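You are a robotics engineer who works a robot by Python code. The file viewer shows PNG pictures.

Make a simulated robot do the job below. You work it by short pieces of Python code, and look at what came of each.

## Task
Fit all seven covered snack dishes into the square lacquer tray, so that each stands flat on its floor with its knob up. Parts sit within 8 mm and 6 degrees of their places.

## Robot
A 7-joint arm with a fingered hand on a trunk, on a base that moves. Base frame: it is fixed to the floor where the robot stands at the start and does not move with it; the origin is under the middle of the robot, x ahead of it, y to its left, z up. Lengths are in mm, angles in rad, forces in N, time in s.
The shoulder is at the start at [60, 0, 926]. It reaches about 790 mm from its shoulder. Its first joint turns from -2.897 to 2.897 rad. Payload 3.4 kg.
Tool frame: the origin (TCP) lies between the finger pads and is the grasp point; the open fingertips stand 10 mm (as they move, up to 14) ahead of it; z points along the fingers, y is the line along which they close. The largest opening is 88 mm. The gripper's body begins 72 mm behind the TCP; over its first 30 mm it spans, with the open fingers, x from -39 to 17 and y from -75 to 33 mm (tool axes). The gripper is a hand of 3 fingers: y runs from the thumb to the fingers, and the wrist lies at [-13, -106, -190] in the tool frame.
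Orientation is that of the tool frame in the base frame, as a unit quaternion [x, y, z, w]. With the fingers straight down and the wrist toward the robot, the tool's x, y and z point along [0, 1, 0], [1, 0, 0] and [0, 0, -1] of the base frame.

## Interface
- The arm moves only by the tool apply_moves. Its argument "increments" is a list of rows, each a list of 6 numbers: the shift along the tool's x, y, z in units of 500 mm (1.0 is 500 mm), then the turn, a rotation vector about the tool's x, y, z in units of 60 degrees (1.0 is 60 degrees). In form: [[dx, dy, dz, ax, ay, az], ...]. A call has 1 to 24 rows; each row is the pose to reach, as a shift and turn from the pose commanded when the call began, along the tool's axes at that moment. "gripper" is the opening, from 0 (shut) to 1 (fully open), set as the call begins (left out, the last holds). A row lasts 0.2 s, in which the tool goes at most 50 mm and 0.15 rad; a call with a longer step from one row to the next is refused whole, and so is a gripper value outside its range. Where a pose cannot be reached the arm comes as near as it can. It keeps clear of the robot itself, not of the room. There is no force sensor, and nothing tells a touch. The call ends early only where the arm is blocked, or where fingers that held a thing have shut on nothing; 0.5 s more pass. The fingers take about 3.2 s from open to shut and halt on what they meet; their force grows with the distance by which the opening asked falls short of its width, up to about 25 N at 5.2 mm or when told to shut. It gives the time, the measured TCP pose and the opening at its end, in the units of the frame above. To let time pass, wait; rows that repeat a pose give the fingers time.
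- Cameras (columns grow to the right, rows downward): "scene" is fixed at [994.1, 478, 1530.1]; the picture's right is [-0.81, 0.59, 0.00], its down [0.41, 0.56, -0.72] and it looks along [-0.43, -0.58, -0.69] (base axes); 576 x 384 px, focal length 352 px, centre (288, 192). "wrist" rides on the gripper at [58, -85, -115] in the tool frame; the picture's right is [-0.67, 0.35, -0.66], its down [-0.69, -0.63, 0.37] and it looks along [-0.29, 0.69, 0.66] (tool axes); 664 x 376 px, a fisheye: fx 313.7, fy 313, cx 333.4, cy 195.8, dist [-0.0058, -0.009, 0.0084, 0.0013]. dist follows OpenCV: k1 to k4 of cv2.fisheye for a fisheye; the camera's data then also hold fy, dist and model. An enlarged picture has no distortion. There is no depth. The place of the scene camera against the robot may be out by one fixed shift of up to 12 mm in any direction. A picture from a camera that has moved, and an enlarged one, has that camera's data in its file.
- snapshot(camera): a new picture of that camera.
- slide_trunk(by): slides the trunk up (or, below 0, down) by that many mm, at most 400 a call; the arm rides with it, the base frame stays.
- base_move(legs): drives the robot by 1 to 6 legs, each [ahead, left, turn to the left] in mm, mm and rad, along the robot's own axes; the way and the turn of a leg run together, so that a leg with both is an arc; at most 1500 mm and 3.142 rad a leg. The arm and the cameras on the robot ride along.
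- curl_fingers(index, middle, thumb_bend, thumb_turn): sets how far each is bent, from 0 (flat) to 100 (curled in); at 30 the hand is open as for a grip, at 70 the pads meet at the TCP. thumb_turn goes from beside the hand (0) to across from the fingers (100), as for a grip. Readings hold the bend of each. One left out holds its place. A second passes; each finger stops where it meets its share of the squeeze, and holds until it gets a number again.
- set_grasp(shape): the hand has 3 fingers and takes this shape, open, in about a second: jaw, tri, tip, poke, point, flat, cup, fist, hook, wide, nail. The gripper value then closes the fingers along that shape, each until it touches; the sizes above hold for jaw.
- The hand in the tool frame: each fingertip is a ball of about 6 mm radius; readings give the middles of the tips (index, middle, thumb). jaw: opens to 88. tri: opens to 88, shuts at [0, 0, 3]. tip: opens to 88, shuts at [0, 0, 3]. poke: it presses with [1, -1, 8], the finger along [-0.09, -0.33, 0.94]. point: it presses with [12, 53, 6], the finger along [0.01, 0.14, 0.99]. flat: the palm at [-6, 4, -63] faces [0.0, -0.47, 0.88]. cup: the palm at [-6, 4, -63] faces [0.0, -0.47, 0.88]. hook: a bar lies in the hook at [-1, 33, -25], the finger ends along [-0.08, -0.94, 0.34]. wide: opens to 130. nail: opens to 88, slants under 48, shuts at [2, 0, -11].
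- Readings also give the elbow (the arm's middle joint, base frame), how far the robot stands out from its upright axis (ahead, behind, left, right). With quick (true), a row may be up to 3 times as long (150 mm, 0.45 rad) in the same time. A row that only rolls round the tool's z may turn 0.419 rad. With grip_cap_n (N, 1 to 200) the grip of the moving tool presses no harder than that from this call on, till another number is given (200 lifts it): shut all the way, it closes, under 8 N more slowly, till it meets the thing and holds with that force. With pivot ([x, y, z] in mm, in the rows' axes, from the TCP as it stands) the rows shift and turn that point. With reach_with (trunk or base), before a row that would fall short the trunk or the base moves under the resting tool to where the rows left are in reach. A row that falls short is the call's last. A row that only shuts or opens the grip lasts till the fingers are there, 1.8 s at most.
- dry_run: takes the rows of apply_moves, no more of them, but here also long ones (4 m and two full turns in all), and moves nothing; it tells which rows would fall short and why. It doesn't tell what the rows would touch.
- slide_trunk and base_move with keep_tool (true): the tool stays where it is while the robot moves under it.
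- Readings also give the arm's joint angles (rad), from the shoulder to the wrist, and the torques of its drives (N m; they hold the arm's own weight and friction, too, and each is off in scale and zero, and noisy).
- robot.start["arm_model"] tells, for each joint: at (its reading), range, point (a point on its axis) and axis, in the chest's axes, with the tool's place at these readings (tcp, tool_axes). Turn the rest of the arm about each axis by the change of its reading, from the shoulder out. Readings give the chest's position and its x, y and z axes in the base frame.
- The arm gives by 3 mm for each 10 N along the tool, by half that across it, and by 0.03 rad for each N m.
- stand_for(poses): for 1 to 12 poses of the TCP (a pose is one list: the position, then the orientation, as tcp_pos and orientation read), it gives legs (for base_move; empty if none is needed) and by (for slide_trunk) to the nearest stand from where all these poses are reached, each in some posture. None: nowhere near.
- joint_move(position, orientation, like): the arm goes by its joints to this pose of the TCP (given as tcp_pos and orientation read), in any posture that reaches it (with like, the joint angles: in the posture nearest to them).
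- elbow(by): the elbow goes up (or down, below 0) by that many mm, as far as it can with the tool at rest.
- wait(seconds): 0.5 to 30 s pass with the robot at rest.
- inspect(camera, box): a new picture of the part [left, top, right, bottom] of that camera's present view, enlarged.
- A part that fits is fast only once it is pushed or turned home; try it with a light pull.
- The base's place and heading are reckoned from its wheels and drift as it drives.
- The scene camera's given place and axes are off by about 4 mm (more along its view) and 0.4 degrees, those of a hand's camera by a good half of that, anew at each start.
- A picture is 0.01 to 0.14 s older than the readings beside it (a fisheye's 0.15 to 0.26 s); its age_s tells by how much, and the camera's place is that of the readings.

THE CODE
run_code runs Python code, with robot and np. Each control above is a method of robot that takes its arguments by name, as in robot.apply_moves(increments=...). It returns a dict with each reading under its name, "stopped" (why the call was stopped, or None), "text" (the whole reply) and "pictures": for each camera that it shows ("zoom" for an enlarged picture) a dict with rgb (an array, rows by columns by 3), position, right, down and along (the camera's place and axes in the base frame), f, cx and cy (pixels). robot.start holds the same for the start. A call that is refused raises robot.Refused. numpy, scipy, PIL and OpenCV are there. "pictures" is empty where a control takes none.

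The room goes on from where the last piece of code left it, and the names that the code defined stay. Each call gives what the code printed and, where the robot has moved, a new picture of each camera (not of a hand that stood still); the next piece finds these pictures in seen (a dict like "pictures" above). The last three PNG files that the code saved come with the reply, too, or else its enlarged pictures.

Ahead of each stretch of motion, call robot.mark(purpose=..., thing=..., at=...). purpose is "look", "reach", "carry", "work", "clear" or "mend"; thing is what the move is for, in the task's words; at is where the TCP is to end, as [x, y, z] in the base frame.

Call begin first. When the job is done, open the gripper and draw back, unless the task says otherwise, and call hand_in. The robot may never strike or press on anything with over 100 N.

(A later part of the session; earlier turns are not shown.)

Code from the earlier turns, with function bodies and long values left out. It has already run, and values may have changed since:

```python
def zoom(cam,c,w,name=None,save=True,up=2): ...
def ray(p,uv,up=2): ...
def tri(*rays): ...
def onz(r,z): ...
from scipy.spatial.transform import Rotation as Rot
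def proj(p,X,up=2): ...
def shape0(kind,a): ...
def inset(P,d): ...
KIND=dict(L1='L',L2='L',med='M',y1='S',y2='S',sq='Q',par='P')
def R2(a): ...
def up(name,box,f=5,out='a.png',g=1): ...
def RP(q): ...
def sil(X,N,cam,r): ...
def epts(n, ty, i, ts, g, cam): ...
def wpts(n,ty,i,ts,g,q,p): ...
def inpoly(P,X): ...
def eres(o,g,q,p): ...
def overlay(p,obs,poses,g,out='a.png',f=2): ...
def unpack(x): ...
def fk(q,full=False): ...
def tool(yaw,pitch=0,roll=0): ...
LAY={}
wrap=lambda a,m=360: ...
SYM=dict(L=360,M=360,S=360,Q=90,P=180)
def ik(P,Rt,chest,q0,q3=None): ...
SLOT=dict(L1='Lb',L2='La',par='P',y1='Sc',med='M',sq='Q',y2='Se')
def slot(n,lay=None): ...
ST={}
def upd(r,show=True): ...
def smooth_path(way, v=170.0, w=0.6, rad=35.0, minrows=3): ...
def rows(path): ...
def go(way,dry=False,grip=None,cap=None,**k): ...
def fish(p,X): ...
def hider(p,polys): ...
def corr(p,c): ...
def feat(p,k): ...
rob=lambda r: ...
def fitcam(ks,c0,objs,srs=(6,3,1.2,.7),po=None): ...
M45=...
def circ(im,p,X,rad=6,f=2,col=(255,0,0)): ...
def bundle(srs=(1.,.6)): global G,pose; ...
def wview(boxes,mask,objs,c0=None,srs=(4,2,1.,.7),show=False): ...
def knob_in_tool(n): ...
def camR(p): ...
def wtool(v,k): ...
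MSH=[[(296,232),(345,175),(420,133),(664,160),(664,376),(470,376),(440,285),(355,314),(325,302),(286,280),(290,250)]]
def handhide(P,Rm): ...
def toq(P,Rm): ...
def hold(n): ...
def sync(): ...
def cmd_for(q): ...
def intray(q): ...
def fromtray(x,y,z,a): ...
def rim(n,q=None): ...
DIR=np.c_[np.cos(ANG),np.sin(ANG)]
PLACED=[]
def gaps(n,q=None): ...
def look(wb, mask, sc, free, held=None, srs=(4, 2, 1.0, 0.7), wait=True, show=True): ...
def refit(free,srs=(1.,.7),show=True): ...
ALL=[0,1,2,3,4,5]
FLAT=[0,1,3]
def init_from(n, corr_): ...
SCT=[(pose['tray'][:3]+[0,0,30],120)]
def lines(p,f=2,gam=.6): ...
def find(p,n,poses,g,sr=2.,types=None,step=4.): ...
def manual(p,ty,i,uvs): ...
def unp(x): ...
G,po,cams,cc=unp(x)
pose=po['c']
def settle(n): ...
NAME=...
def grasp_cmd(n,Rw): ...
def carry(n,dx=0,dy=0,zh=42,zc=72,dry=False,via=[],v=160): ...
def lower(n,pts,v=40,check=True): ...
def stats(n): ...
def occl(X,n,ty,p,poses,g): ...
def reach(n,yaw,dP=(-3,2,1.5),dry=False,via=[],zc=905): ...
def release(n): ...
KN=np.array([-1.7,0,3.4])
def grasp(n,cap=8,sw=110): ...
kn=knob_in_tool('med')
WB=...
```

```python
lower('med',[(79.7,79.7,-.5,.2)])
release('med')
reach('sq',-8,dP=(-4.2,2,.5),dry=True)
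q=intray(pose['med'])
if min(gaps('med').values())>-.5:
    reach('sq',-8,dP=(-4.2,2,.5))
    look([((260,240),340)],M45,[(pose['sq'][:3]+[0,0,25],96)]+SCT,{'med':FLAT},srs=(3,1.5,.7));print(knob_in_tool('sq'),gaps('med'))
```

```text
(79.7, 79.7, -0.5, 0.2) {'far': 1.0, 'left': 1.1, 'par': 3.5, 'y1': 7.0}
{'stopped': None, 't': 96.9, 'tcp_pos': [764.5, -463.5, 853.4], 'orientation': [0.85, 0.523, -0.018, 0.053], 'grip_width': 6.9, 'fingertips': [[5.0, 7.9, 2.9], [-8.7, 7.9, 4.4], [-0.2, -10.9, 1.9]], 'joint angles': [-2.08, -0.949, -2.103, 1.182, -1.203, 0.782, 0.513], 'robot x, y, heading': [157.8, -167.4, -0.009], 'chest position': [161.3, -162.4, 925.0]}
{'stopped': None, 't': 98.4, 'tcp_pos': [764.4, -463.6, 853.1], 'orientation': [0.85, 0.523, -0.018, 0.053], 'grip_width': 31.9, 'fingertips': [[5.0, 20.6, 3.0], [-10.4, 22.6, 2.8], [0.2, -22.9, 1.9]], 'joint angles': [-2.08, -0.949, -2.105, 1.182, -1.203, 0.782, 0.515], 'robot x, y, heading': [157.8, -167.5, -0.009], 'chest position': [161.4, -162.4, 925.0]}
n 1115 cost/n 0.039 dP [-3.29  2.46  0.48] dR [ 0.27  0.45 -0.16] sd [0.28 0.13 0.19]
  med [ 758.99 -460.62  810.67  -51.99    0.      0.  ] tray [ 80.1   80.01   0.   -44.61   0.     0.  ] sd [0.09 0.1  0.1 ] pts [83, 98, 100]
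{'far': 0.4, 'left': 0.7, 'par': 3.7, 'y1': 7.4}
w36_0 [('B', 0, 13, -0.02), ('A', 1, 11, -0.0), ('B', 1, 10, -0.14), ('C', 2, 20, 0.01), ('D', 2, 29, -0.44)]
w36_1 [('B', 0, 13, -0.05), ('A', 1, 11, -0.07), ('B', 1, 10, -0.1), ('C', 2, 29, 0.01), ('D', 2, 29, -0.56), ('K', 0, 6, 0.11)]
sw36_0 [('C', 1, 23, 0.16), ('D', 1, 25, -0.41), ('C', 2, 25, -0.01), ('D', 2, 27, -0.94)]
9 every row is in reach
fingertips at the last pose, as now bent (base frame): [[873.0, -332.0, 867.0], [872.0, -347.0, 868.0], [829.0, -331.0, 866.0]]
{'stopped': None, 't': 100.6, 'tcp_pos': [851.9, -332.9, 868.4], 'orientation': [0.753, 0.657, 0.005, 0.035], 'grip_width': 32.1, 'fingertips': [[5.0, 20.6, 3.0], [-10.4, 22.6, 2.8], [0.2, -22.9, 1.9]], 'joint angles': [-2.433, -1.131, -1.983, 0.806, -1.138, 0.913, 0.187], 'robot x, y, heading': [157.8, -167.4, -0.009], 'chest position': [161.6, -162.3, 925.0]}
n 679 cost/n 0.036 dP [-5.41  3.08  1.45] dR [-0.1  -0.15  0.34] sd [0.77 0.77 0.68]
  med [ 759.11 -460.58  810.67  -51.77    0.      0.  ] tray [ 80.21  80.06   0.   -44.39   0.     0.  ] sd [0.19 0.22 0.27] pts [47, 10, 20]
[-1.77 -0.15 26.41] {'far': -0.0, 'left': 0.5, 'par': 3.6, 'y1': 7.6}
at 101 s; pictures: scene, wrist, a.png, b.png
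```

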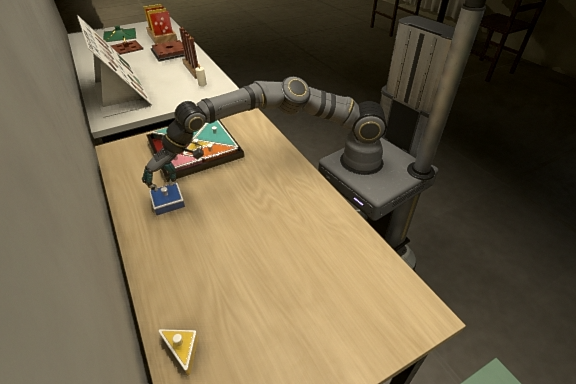

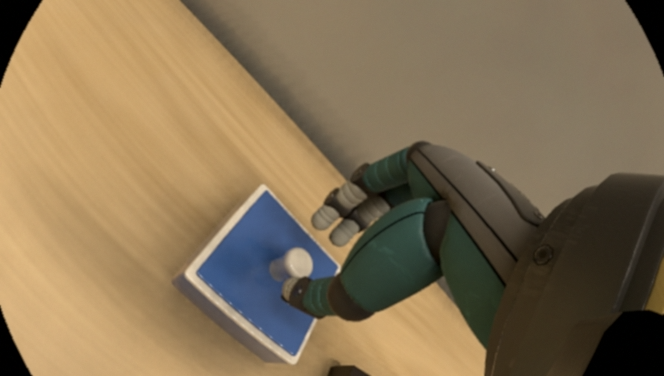

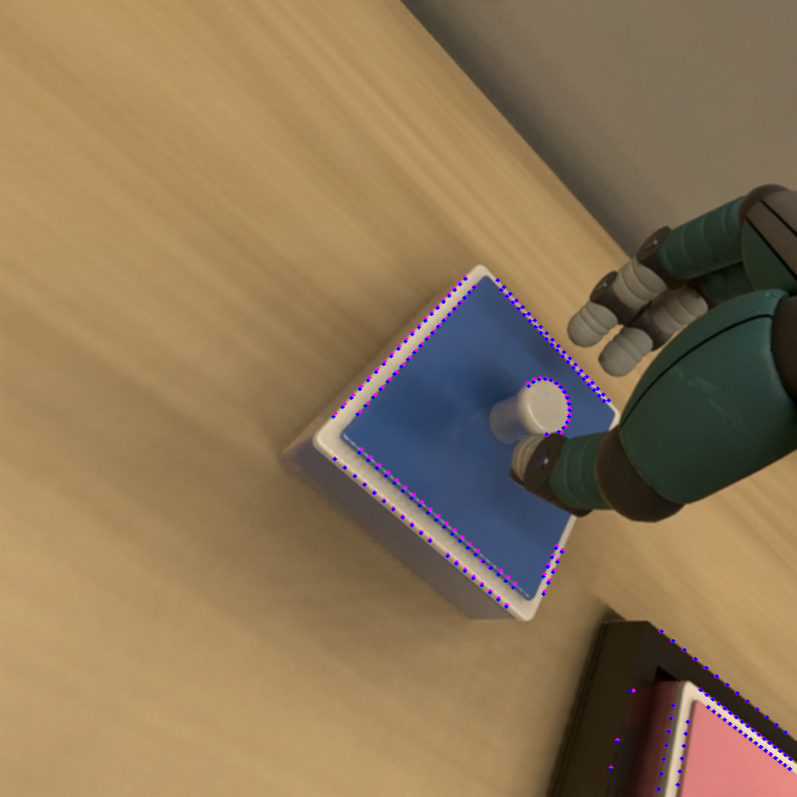

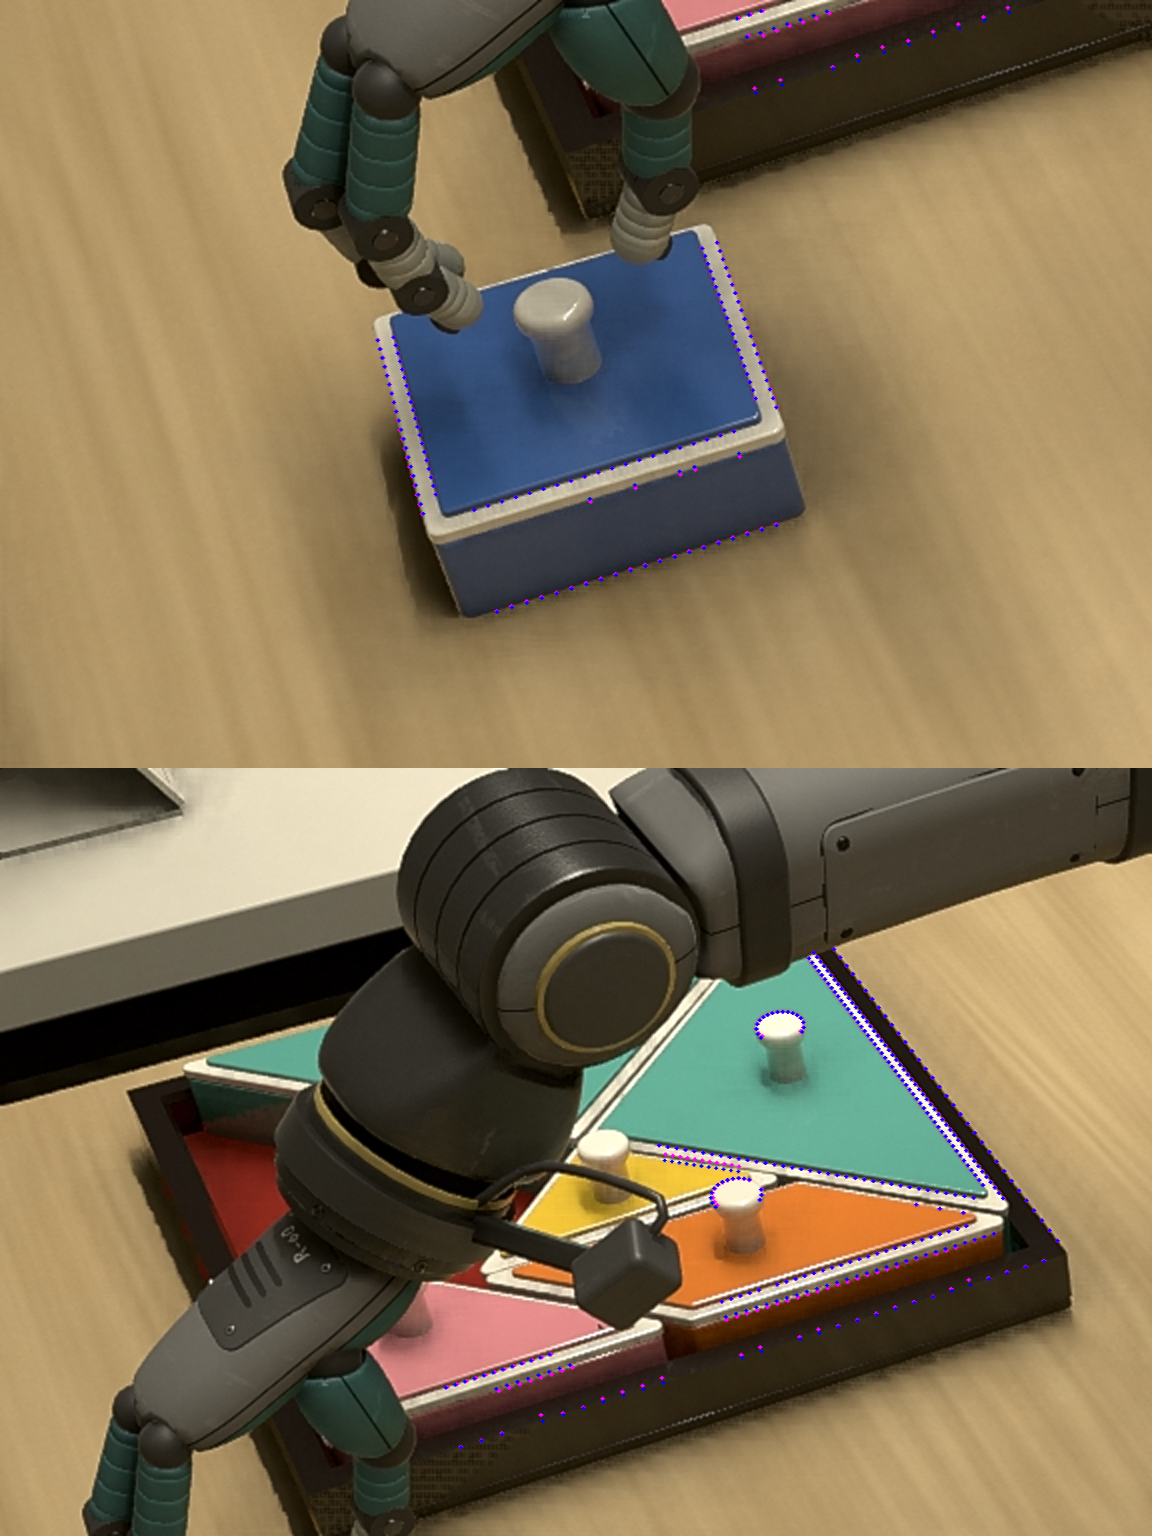

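```python
pose['med'][FLAT]=[759.0,-460.6,-51.95]
def carry(n,dx=0,dy=0,zh=42,zc=72,dry=False,via=[],v=160,lift=75):
    l=LAY[SLOT[n]];a=intray(pose[n])[3];a+=wrap(l[2]-a,SYM[KIND[n]]);l[2]=a
    Ph,Rh=cmd_for(fromtray(l[0]+dx,l[1]+dy,zh,a));z=Ph[2]+zc-zh
    way=[(np.r_[ST['cP'][:2],min(z,ST['cP'][2]+lift)],ST['cR'])]+via+[(np.r_[Ph[:2],z],Rh),(Ph,Rh)]
    txt=robot.dry_run(increments=rows(smooth_path([(ST['cP'],ST['cR'])]+way,v=v,rad=25)))['text'];print(txt)
    if dry or 'every row is in reach' not in txt: return False
    robot.mark(purpose='carry',thing=NAME[n],at=(Ph-[0,0,zh]).tolist())
    go(way,v=v,rad=25);return True
grasp('sq',8);kn=knob_in_tool('sq')
if 4<ST['r']['grip_width']<14 and abs(kn-KN)[0]<2.5 and abs(kn-KN).max()<5:
    ST['dP']=np.array([-3.7,3.3,1]);ST['dR']=np.eye(3)
    if carry('sq',.5,-.5,zc=70):
        WB=[((270,250),280),((230,260),400)]
        look(WB,MSH,SCT,{'sq':ALL},held='sq',srs=(6,3,1.5,.7));print(ST['r']['fingertips'],gaps('sq'));stats('sq')
```

```text
{'stopped': None, 't': 102.2, 'tcp_pos': [852.1, -335.6, 846.5], 'orientation': [0.753, 0.657, 0.005, 0.035], 'grip_width': 32.1, 'fingertips': [[5.0, 20.6, 3.0], [-10.4, 22.6, 2.8], [0.2, -22.9, 1.9]], 'joint angles': [-2.414, -1.154, -2.002, 0.852, -1.157, 0.862, 0.215], 'robot x, y, heading': [157.8, -167.4, -0.009], 'chest position': [161.6, -162.3, 925.0]}
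{'stopped': None, 't': 104.2, 'tcp_pos': [852.2, -335.3, 846.3], 'orientation': [0.753, 0.657, 0.005, 0.035], 'grip_width': 8.8, 'fingertips': [[5.6, 10.1, 3.1], [-8.5, 8.5, 2.7], [-0.6, -9.7, 2.1]], 'joint angles': [-2.414, -1.154, -2.002, 0.853, -1.157, 0.86, 0.215], 'robot x, y, heading': [157.8, -167.4, -0.009], 'chest position': [161.6, -162.3, 925.0]}
n 284 cost/n 0.031 dP [-6.6   4.29  3.36] dR [-0.02 -0.47  0.46] sd [0.9  1.14 1.4 ]
  sq [ 846.9  -330.67  804.52 -100.93    0.18    0.51] tray [150.59 220.17  -6.14 -93.55   0.12   0.53] sd [0.26 0.91 0.78 0.2  0.33 0.37] pts [106, 116]
[-0.78  1.83  3.96] [[5.6, 10.1, 3.1], [-8.5, 8.5, 2.7], [0.0, -11.1, 1.7]] 9.6
every row is in reach
fingertips at the last pose, as now bent (base frame): [[742.0, -544.0, 895.0], [730.0, -552.0, 895.0], [725.0, -531.0, 894.0]]
{'stopped': None, 't': 108.2, 'tcp_pos': [730.9, -540.2, 899.0], 'orientation': [0.935, 0.351, -0.004, 0.047], 'grip_width': 8.5, 'fingertips': [[5.6, 10.1, 3.1], [-10.0, 7.7, 2.8], [0.0, -9.9, 1.2]], 'joint angles': [-2.1, -0.923, -2.183, 0.983, -1.199, 0.948, 0.714], 'robot x, y, heading': [157.8, -167.4, -0.009], 'chest position': [161.3, -163.8, 926.2]}
n 1942 cost/n 0.047 dP [-4.92  3.06  1.39] dR [-0.3  0.2 -0. ] sd [0.16 0.13 0.09]
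  sq [ 726.37 -537.37  853.88 -144.29   -0.59   -0.55] tray [  57.61   -0.3    43.21 -136.91   -0.52   -0.63] sd [0.11 0.22 0.14 0.2  0.2  0.14] pts [88, 94, 101]
[[5.6, 10.1, 3.1], [-10.0, 7.7, 2.8], [0.0, -9.9, 1.2]] {'far': 4.9, 'L1': 4.4, 'L2': 1.3, 'par': 8.7, 'y1': 0.4, 'med': 3.5}
w39_0 [('C', 0, 13, 0.42), ('D', 0, 15, 0.72), ('A', 1, 10, -0.02), ('B', 1, 9, 0.04), ('A', 2, 7, 0.19), ('B', 2, 7, 0.03), ('C', 3, 20, -0.03), ('D', 3, 7, -0.23)]
w39_1 [('C', 0, 14, -0.09), ('D', 0, 16, 1.08), ('A', 1, 10, -0.23), ('B', 1, 9, 0.18), ('A', 2, 7, -0.24), ('B', 2, 7, 0.5), ('C', 3, 20, 0.17), ('D', 3, 11, -0.27)]
sw39_0 [('C', 0, 20, 0.03), ('D', 0, 14, -0.59), ('A', 1, 4, -0.31), ('B', 1, 7, 0.1), ('A', 2, 5, -0.11), ('B', 2, 11, -0.06), ('C', 3, 20, 0.01), ('D', 3, 20, 1.94)]
at 109 s; pictures: scene, wrist, a.png, b.png
```

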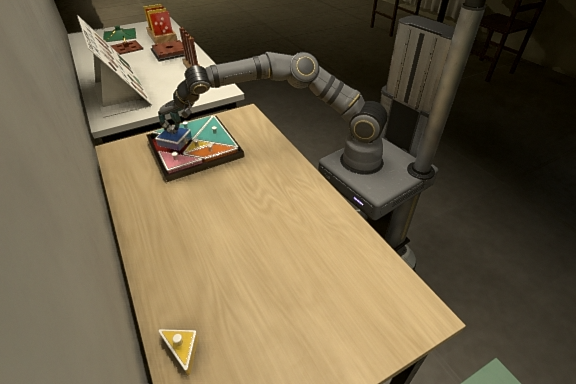

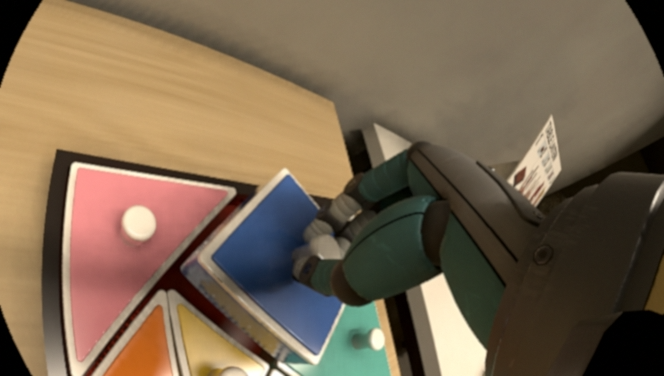

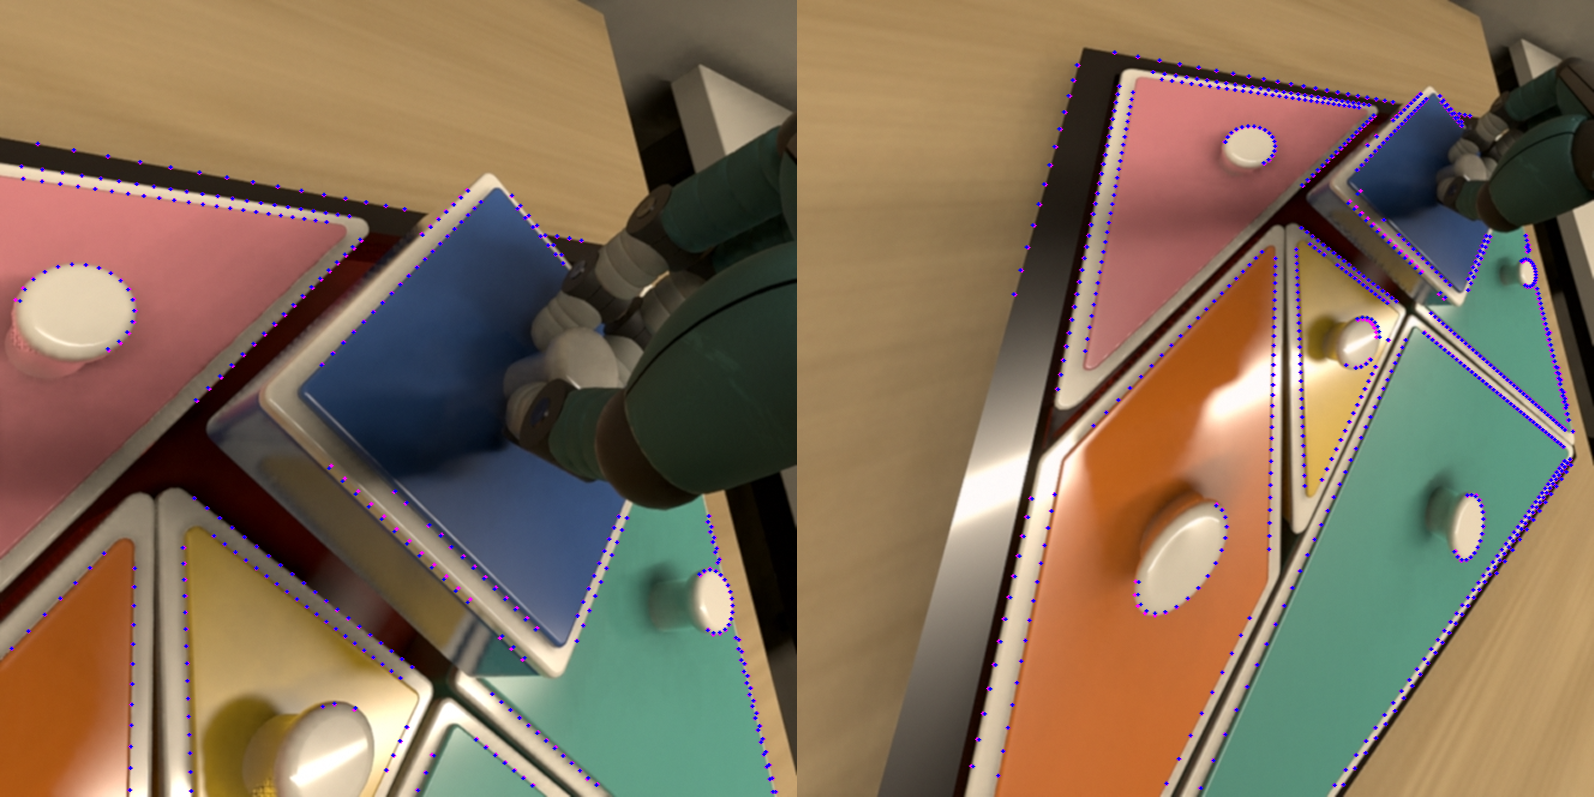

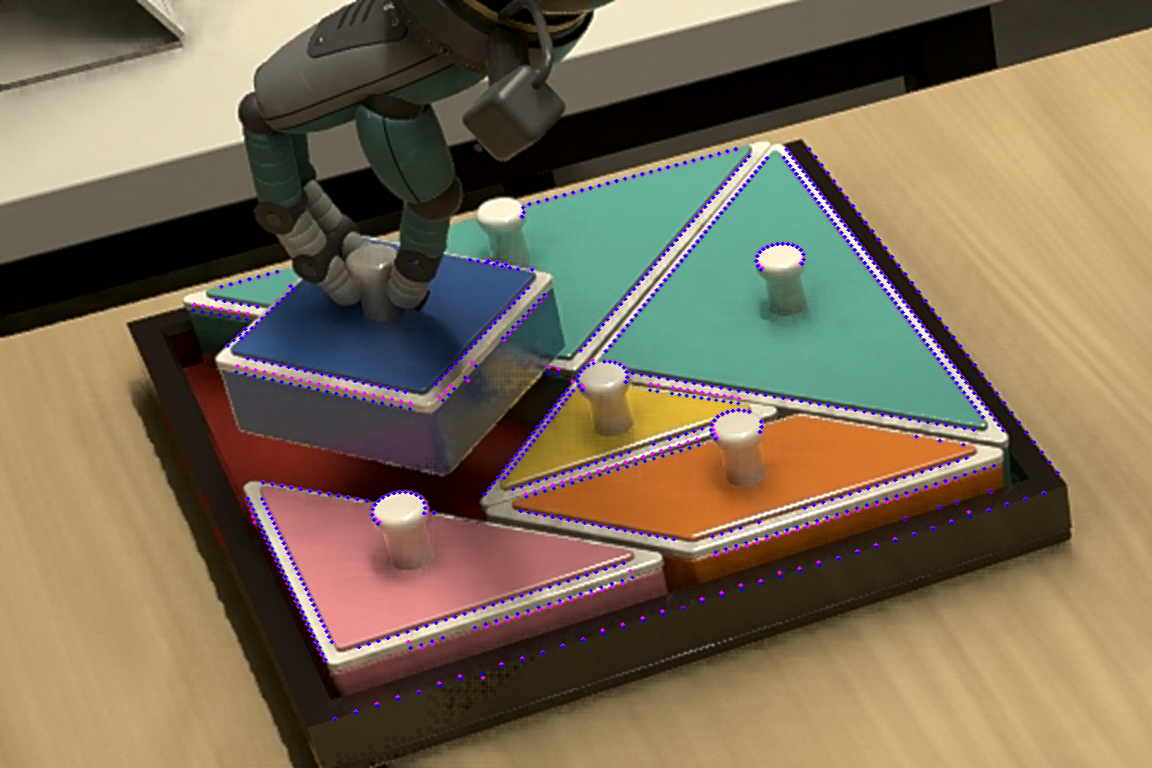

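```python
lower('sq',[(60.3,-1.3,35),(59.6,-.7,18),(58.5,.5,3)])
look(WB,MSH,SCT,{'sq':ALL},held='sq',srs=(2.5,1.2,.7));print(ST['r']['fingertips'],gaps('sq'));stats('sq')
```

```text
(60.3, -1.3, 35) {'far': 2.2, 'L1': 6.9, 'L2': 3.4, 'par': 10.0, 'y1': 4.3, 'med': 3.6}
(59.6, -0.7, 18) {'far': 2.9, 'L1': 6.2, 'L2': 3.4, 'par': 9.1, 'y1': 3.3, 'med': 3.7}
(58.5, 0.5, 3) {'far': 4.0, 'L1': 5.1, 'L2': 3.4, 'par': 7.5, 'y1': 1.7, 'med': 3.6}
{'stopped': None, 't': 110.4, 'tcp_pos': [733.9, -540.7, 856.3], 'orientation': [0.93, 0.364, -0.004, 0.039], 'grip_width': 8.5, 'fingertips': [[5.6, 10.1, 3.1], [-10.0, 7.7, 2.8], [0.0, -9.9, 1.2]], 'joint angles': [-2.08, -0.972, -2.203, 1.042, -1.23, 0.867, 0.74], 'robot x, y, heading': [157.8, -167.4, -0.009], 'chest position': [161.3, -163.8, 926.2]}
n 1670 cost/n 0.044 dP [-4.02  1.93  0.45] dR [-0.11 -0.06 -0.26] sd [0.12 0.14 0.1 ]
  sq [ 728.48 -537.68  812.68 -142.57    0.1    -0.42] tray [  59.74   -0.34    2.01 -135.19    0.15   -0.4 ] sd [0.12 0.22 0.16 0.22 0.22 0.16] pts [55, 57, 68]
[[5.6, 10.1, 3.1], [-10.0, 7.7, 2.8], [0.0, -9.9, 1.2]] {'far': 2.7, 'L1': 6.3, 'L2': 3.8, 'par': 9.0, 'y1': 3.1, 'med': 3.2}
w40_0 [('C', 0, 12, 0.24), ('B', 1, 9, -0.0), ('A', 2, 7, -0.0), ('B', 2, 7, -0.0), ('C', 3, 20, -0.04)]
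w40_1 [('C', 0, 14, 0.02), ('B', 1, 9, 0.13), ('A', 2, 7, -0.43), ('B', 2, 7, 0.47), ('C', 3, 20, 0.16)]
sw40_0 [('C', 0, 20, 0.1), ('B', 1, 6, 0.02), ('A', 2, 13, -0.01), ('B', 2, 12, 0.06), ('C', 3, 17, 0.03)]
at 111 s; pictures: scene, wrist, a.png, b.png
```

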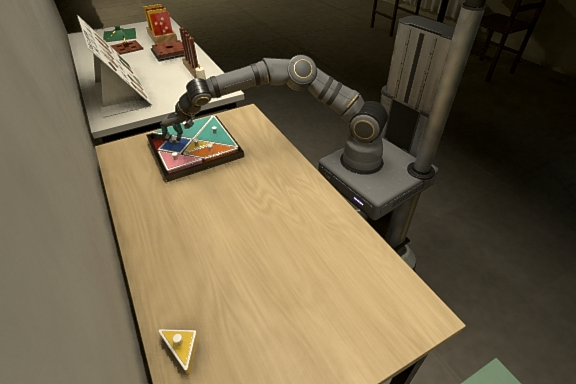

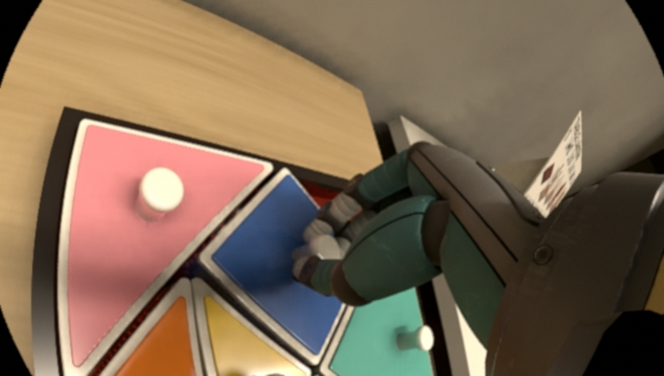

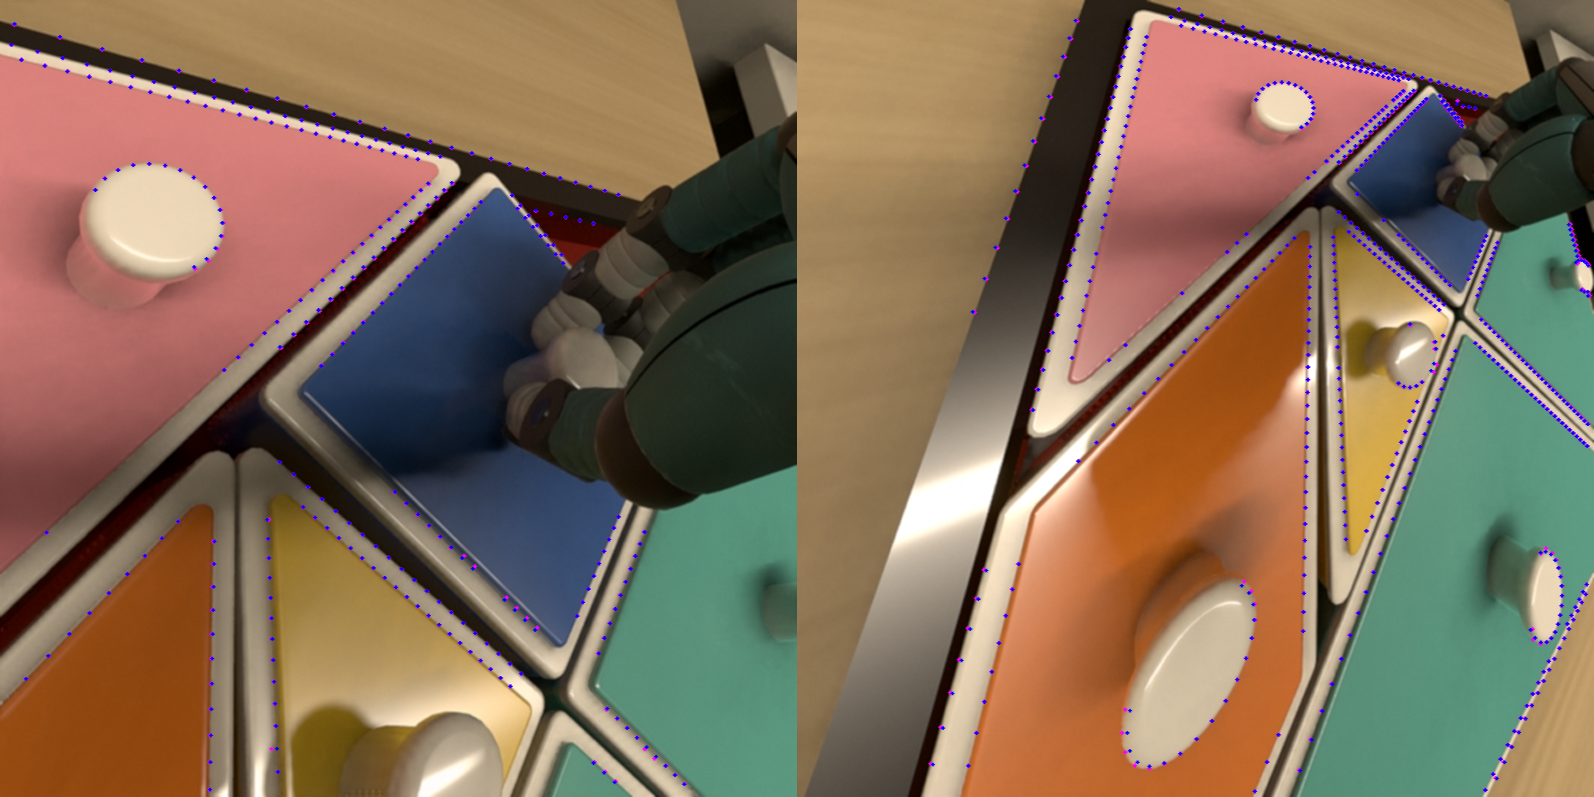

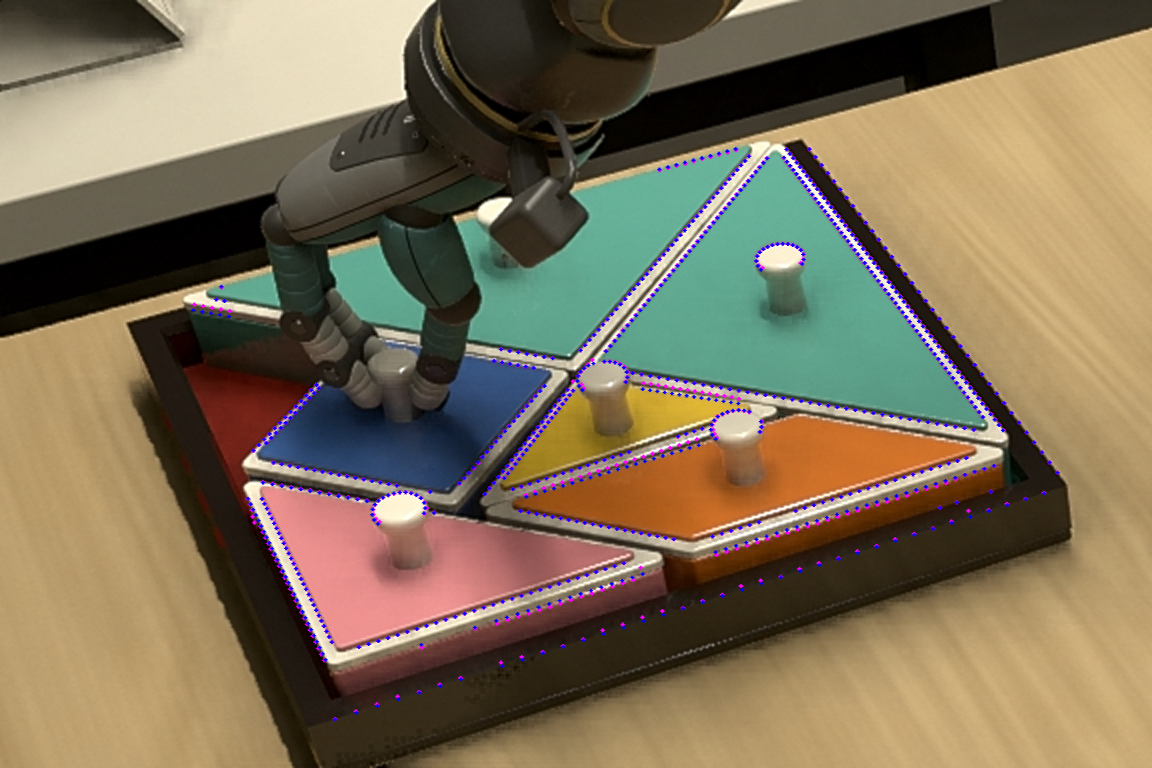

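```python
lower('sq',[(58,1.3,-.5)])
release('sq')
go([(ST['cP']+[0,0,55],ST['cR'])],v=120)
qn=np.array(ST['r']['joint angles'])
def chk(cx,cy,hd,cz):
    Rz=Rot.from_euler('z',hd).as_matrix();sh=np.array([cx,cy])+Rz[:2,0]*60;t=slot('y2');d=wrap(t[2]-pose['y2'][3])
    az=np.degrees(np.arctan2(*(pose['y2'][:2]-sh)[::-1]));az2=np.degrees(np.arctan2(*(t[:2]-sh)[::-1]));y=round((az+az2-d)/2)
    box=[np.array([cx,cy])+Rz[:2,:2]@c for c in ((180,-98),(180,185))]
    print((cx,cy,hd,cz),'yaw',y,'overhang',[round(float((b-[342.6,-674.4])@[.9916,-.1295])) for b in box])
    for P,yy in (([*pose['y2'][:2],847],y),([*t[:2],854],y+d),([*t[:2],925],y+d)):
        print('   ',*ik(Rz.T@(np.array(P)-[cx,cy,0]),Rz.T@tool(yy,4,-2),np.array([0,0,cz]),qn,-2.35))
chk(320,-90,.3,1090);chk(345,-110,.35,1090);chk(365,-110,.35,1090)
```

```text
(58, 1.3, -0.5) {'far': 4.5, 'L1': 4.7, 'L2': 3.6, 'par': 6.5, 'y1': 0.8, 'med': 3.4}
{'stopped': None, 't': 111.7, 'tcp_pos': [731.9, -539.0, 855.0], 'orientation': [0.929, 0.368, -0.008, 0.036], 'grip_width': 6.0, 'fingertips': [[6.4, 9.5, 2.6], [-10.0, 7.7, 2.8], [-0.9, -11.5, 3.6]], 'joint angles': [-2.079, -0.972, -2.201, 1.049, -1.23, 0.871, 0.733], 'robot x, y, heading': [157.8, -167.5, -0.009], 'chest position': [161.2, -163.8, 926.3]}
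{'stopped': None, 't': 113.2, 'tcp_pos': [732.4, -537.4, 854.3], 'orientation': [0.929, 0.369, -0.008, 0.037], 'grip_width': 31.7, 'fingertips': [[4.4, 21.7, 2.4], [-9.8, 22.1, 2.4], [0.1, -22.4, 3.0]], 'joint angles': [-2.08, -0.972, -2.203, 1.049, -1.23, 0.871, 0.735], 'robot x, y, heading': [157.8, -167.4, -0.009], 'chest position': [161.2, -163.7, 926.2]}
n 1549 cost/n 0.046 dP [-3.61  2.42  0.49] dR [-0.03  0.13  0.04] sd [0.12 0.14 0.1 ]
  sq [ 726.68 -536.21  810.67 -138.37    0.      0.  ] tray [  57.76    0.89    0.   -131.      0.      0.  ] sd [0.08 0.09 0.18] pts [53, 58, 65]
{'far': 4.8, 'L1': 4.9, 'L2': 0.6, 'par': 4.3, 'y1': 0.6, 'med': 1.9}
w41_0 [('C', 0, 12, 0.56), ('B', 1, 3, 0.23), ('A', 2, 7, 0.01), ('B', 2, 7, 0.05), ('C', 3, 20, -0.01), ('K', 0, 4, -0.62)]
w41_1 [('C', 0, 16, 0.05), ('B', 1, 3, 0.37), ('A', 2, 7, -0.36), ('B', 2, 7, 0.48), ('C', 3, 20, 0.15), ('K', 0, 5, -0.63)]
sw41_0 [('C', 0, 20, 0.04), ('B', 1, 4, -1.89), ('A', 2, 13, 0.06), ('B', 2, 12, 0.09), ('C', 3, 16, -0.15)]
{'stopped': None, 't': 114.5, 'tcp_pos': [732.4, -537.9, 909.7], 'orientation': [0.929, 0.369, -0.008, 0.037], 'grip_width': 32.5, 'fingertips': [[4.4, 21.7, 2.4], [-9.8, 22.1, 2.4], [0.1, -22.4, 3.0]], 'joint angles': [-2.105, -0.942, -2.14, 0.92, -1.175, 0.995, 0.621], 'robot x, y, heading': [157.8, -167.4, -0.009], 'chest position': [161.2, -163.7, 926.2]}
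(320, -90, 0.3, 1090) yaw -12 overhang [106, -12]
    [-2.8  -1.27 -2.35  1.05 -1.66  0.84  1.38] 4.387397695238044e-05
    [-1.49 -1.37 -2.35  0.76 -0.46  0.57 -0.6 ] 2.1073971037674283e-05
    [-1.48 -1.23 -2.35  0.79 -0.43  0.67 -0.55] 3.937021302443801e-06
(345, -110, 0.35, 1090) yaw -12 overhang [134, 4]
    [-2.75 -1.21 -2.35  1.18 -1.71  0.87  1.5 ] 2.1877176592324233e-05
    [-1.31 -1.26 -2.35  1.05 -0.49  0.45 -0.55] 3.307594061469345e-05
    [-1.31 -1.1  -2.35  1.07 -0.41  0.56 -0.53] 2.4861042313499872e-06
(365, -110, 0.35, 1090) yaw -12 overhang [154, 23]
    [-2.72 -1.16 -2.35  1.32 -1.74  0.88  1.6 ] 7.090392370449794e-05
    [-1.25 -1.22 -2.35  1.12 -0.46  0.43 -0.59] 1.2484575018710615e-06
    [-1.25 -1.07 -2.35  1.14 -0.37  0.53 -0.58] 2.0042070744105468e-05
at 114 s; pictures: scene, wrist, a.png, b.png
```

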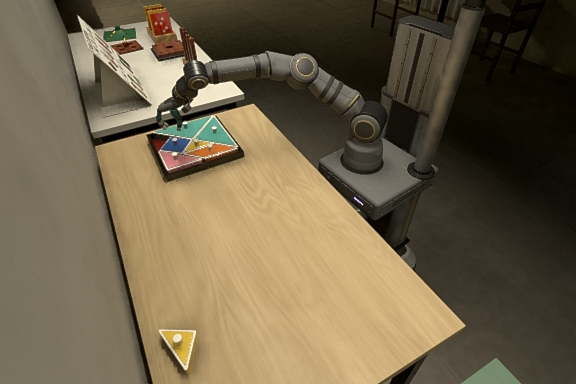

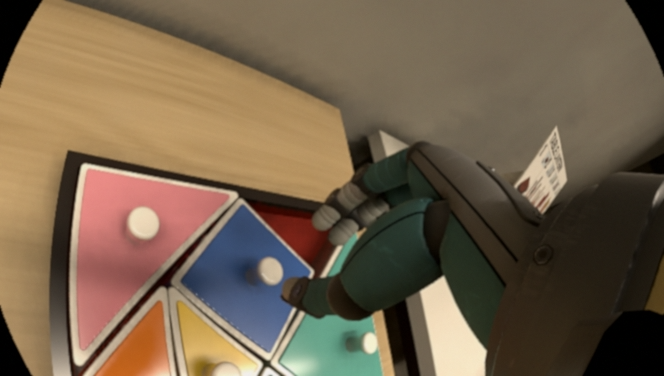

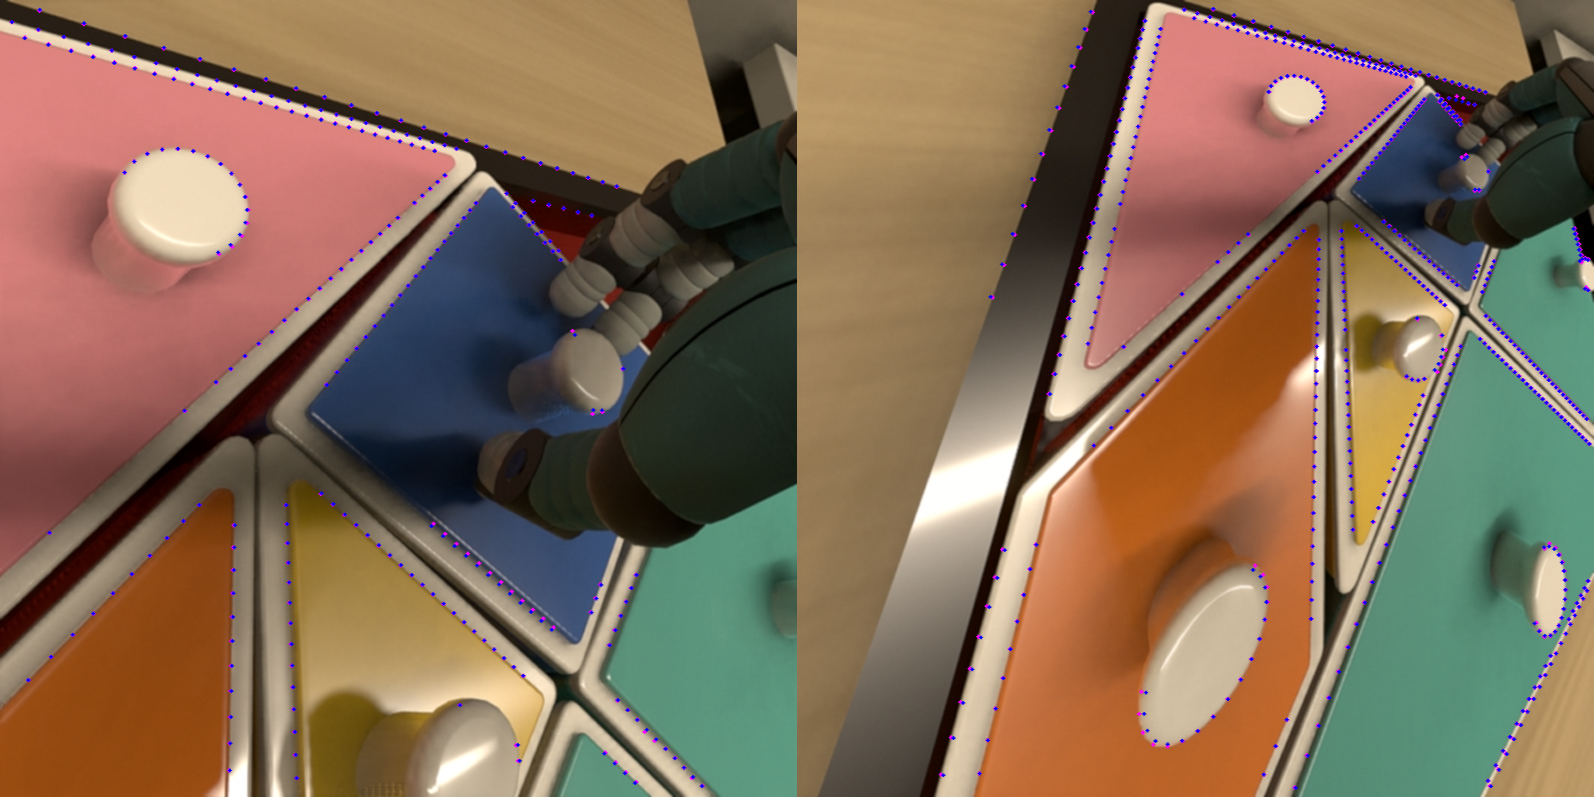

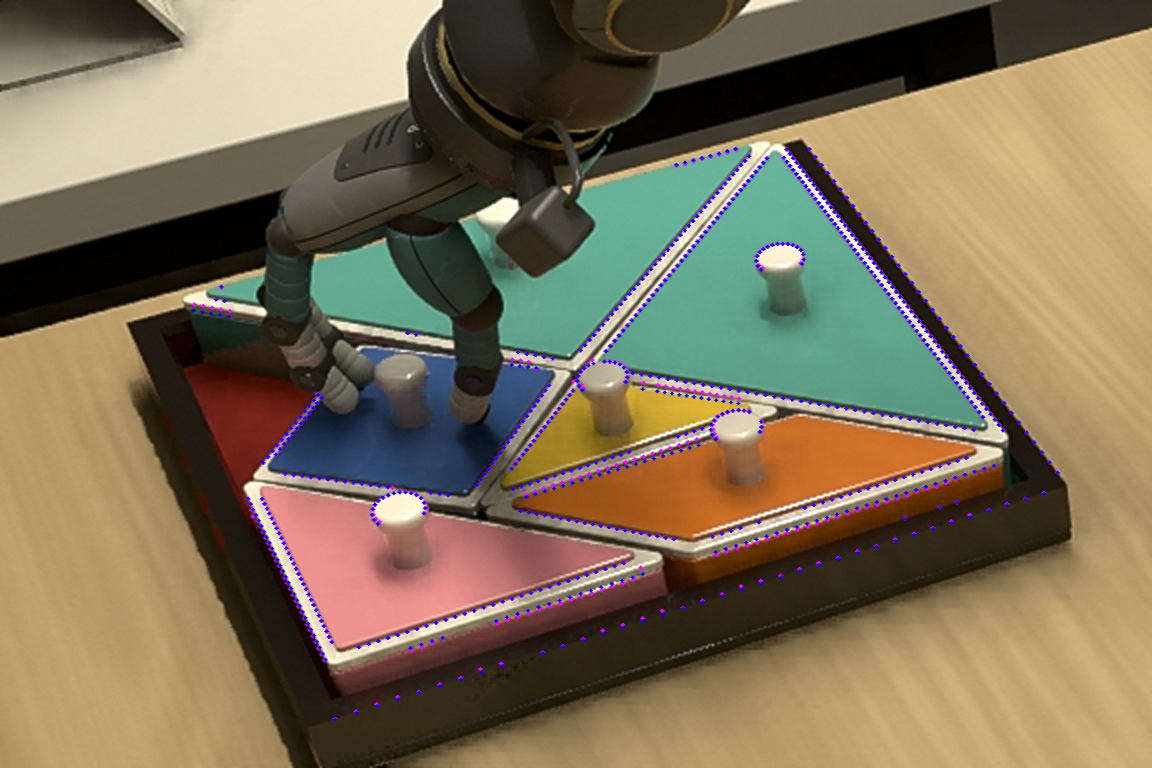

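```python
look([((250,270),240),((230,260),400)],M45,SCT,{m:FLAT for m in PLACED},srs=(1.5,.8,.6));print({m:gaps(m) for m in PLACED});stats('sq')
from scipy.optimize import minimize
def mingap(n,x):
    A=rim(n,np.r_[x[0],x[1],0,x[2]]);o=[G['Ti']-abs(A).max()]
    for m in PLACED:
        if m!=n:o.append(((rim(m)@DIR.T).min(0)-(A@DIR.T).max(0)).max())
    return min(o)
s=minimize(lambda x:-mingap('y2',x),LAY['Se'],method='Nelder-Mead');print(s.x,-s.fun,LAY['Se'])
```

```text
n 2035 cost/n 0.045 dP [-4.53  3.34 -0.  ] dR [-0.02 -0.01  0.15] sd [0.22 0.21 0.13]
  L1 [ 589.65 -520.08  810.67  -97.07    0.      0.  ] tray [-80.2   -0.71   0.   -89.69   0.     0.  ] sd [0.06 0.1  0.05] pts [13, 183, 214]
  L2 [ 657.4  -608.97  810.67   -7.71    0.      0.  ] tray [ -1.6  -80.16   0.    -0.33   0.     0.  ] sd [0.1  0.09 0.08] pts [48, 136, 146]
  par [ 649.   -436.2   810.67   -7.58    0.      0.  ] tray [-32.12  90.1    0.    -0.2    0.     0.  ] sd [0.12 0.08 0.07] pts [20, 113, 113]
  y1 [ 672.66 -489.81  810.67  174.42    0.      0.  ] tray [  -1.77   39.97    0.   -178.2     0.      0.  ] sd [0.11 0.08 0.14] pts [47, 74, 73]
  med [ 759.03 -460.36  810.67  -51.93    0.      0.  ] tray [ 80.11  80.27   0.   -44.55   0.     0.  ] sd [0.08 0.09 0.08] pts [74, 157, 121]
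  sq [ 726.78 -536.08  810.67 -138.35    0.      0.  ] tray [  57.84    1.03    0.   -130.97    0.      0.  ] sd [0.08 0.09 0.14] pts [102, 103, 99]
{'L1': {'near': 0.2, 'left': 7.1, 'right': 5.3, 'L2': 0.9, 'par': 2.6, 'y1': 1.0, 'sq': 4.8}, 'L2': {'far': 8.0, 'near': 4.4, 'right': 0.1, 'L1': 0.9, 'y1': 6.2, 'sq': 0.8}, 'par': {'near': 3.8, 'left': 0.4, 'L1': 2.6, 'y1': 0.8, 'med': 4.0, 'sq': 4.6}, 'y1': {'L1': 1.0, 'L2': 6.2, 'par': 0.8, 'med': 7.9, 'sq': 0.8}, 'med': {'far': 0.3, 'left': 0.4, 'par': 4.0, 'y1': 7.9, 'sq': 1.9}, 'sq': {'far': 4.8, 'L1': 4.8, 'L2': 0.8, 'par': 4.6, 'y1': 0.8, 'med': 1.9}}
w42_0 [('C', 0, 20, 0.23), ('B', 1, 8, 0.14), ('A', 2, 20, -0.02), ('B', 2, 20, 0.07), ('C', 3, 20, 0.01), ('K', 0, 14, -0.15)]
w42_1 [('C', 0, 20, -0.3), ('B', 1, 8, 0.32), ('A', 2, 20, -0.29), ('B', 2, 20, 0.46), ('C', 3, 20, 0.27), ('K', 0, 15, -0.28)]
sw42_0 [('C', 0, 20, 0.04), ('B', 1, 6, -0.85), ('A', 2, 20, 0.05), ('B', 2, 20, 0.04), ('C', 3, 16, -0.04), ('K', 0, 17, -0.25)]
[ 98.38 -61.33  90.  ] 2.2917309288096277 [ 98.58 -59.15  90.  ]
at 115 s; pictures: scene, wrist, a.png, b.png
```

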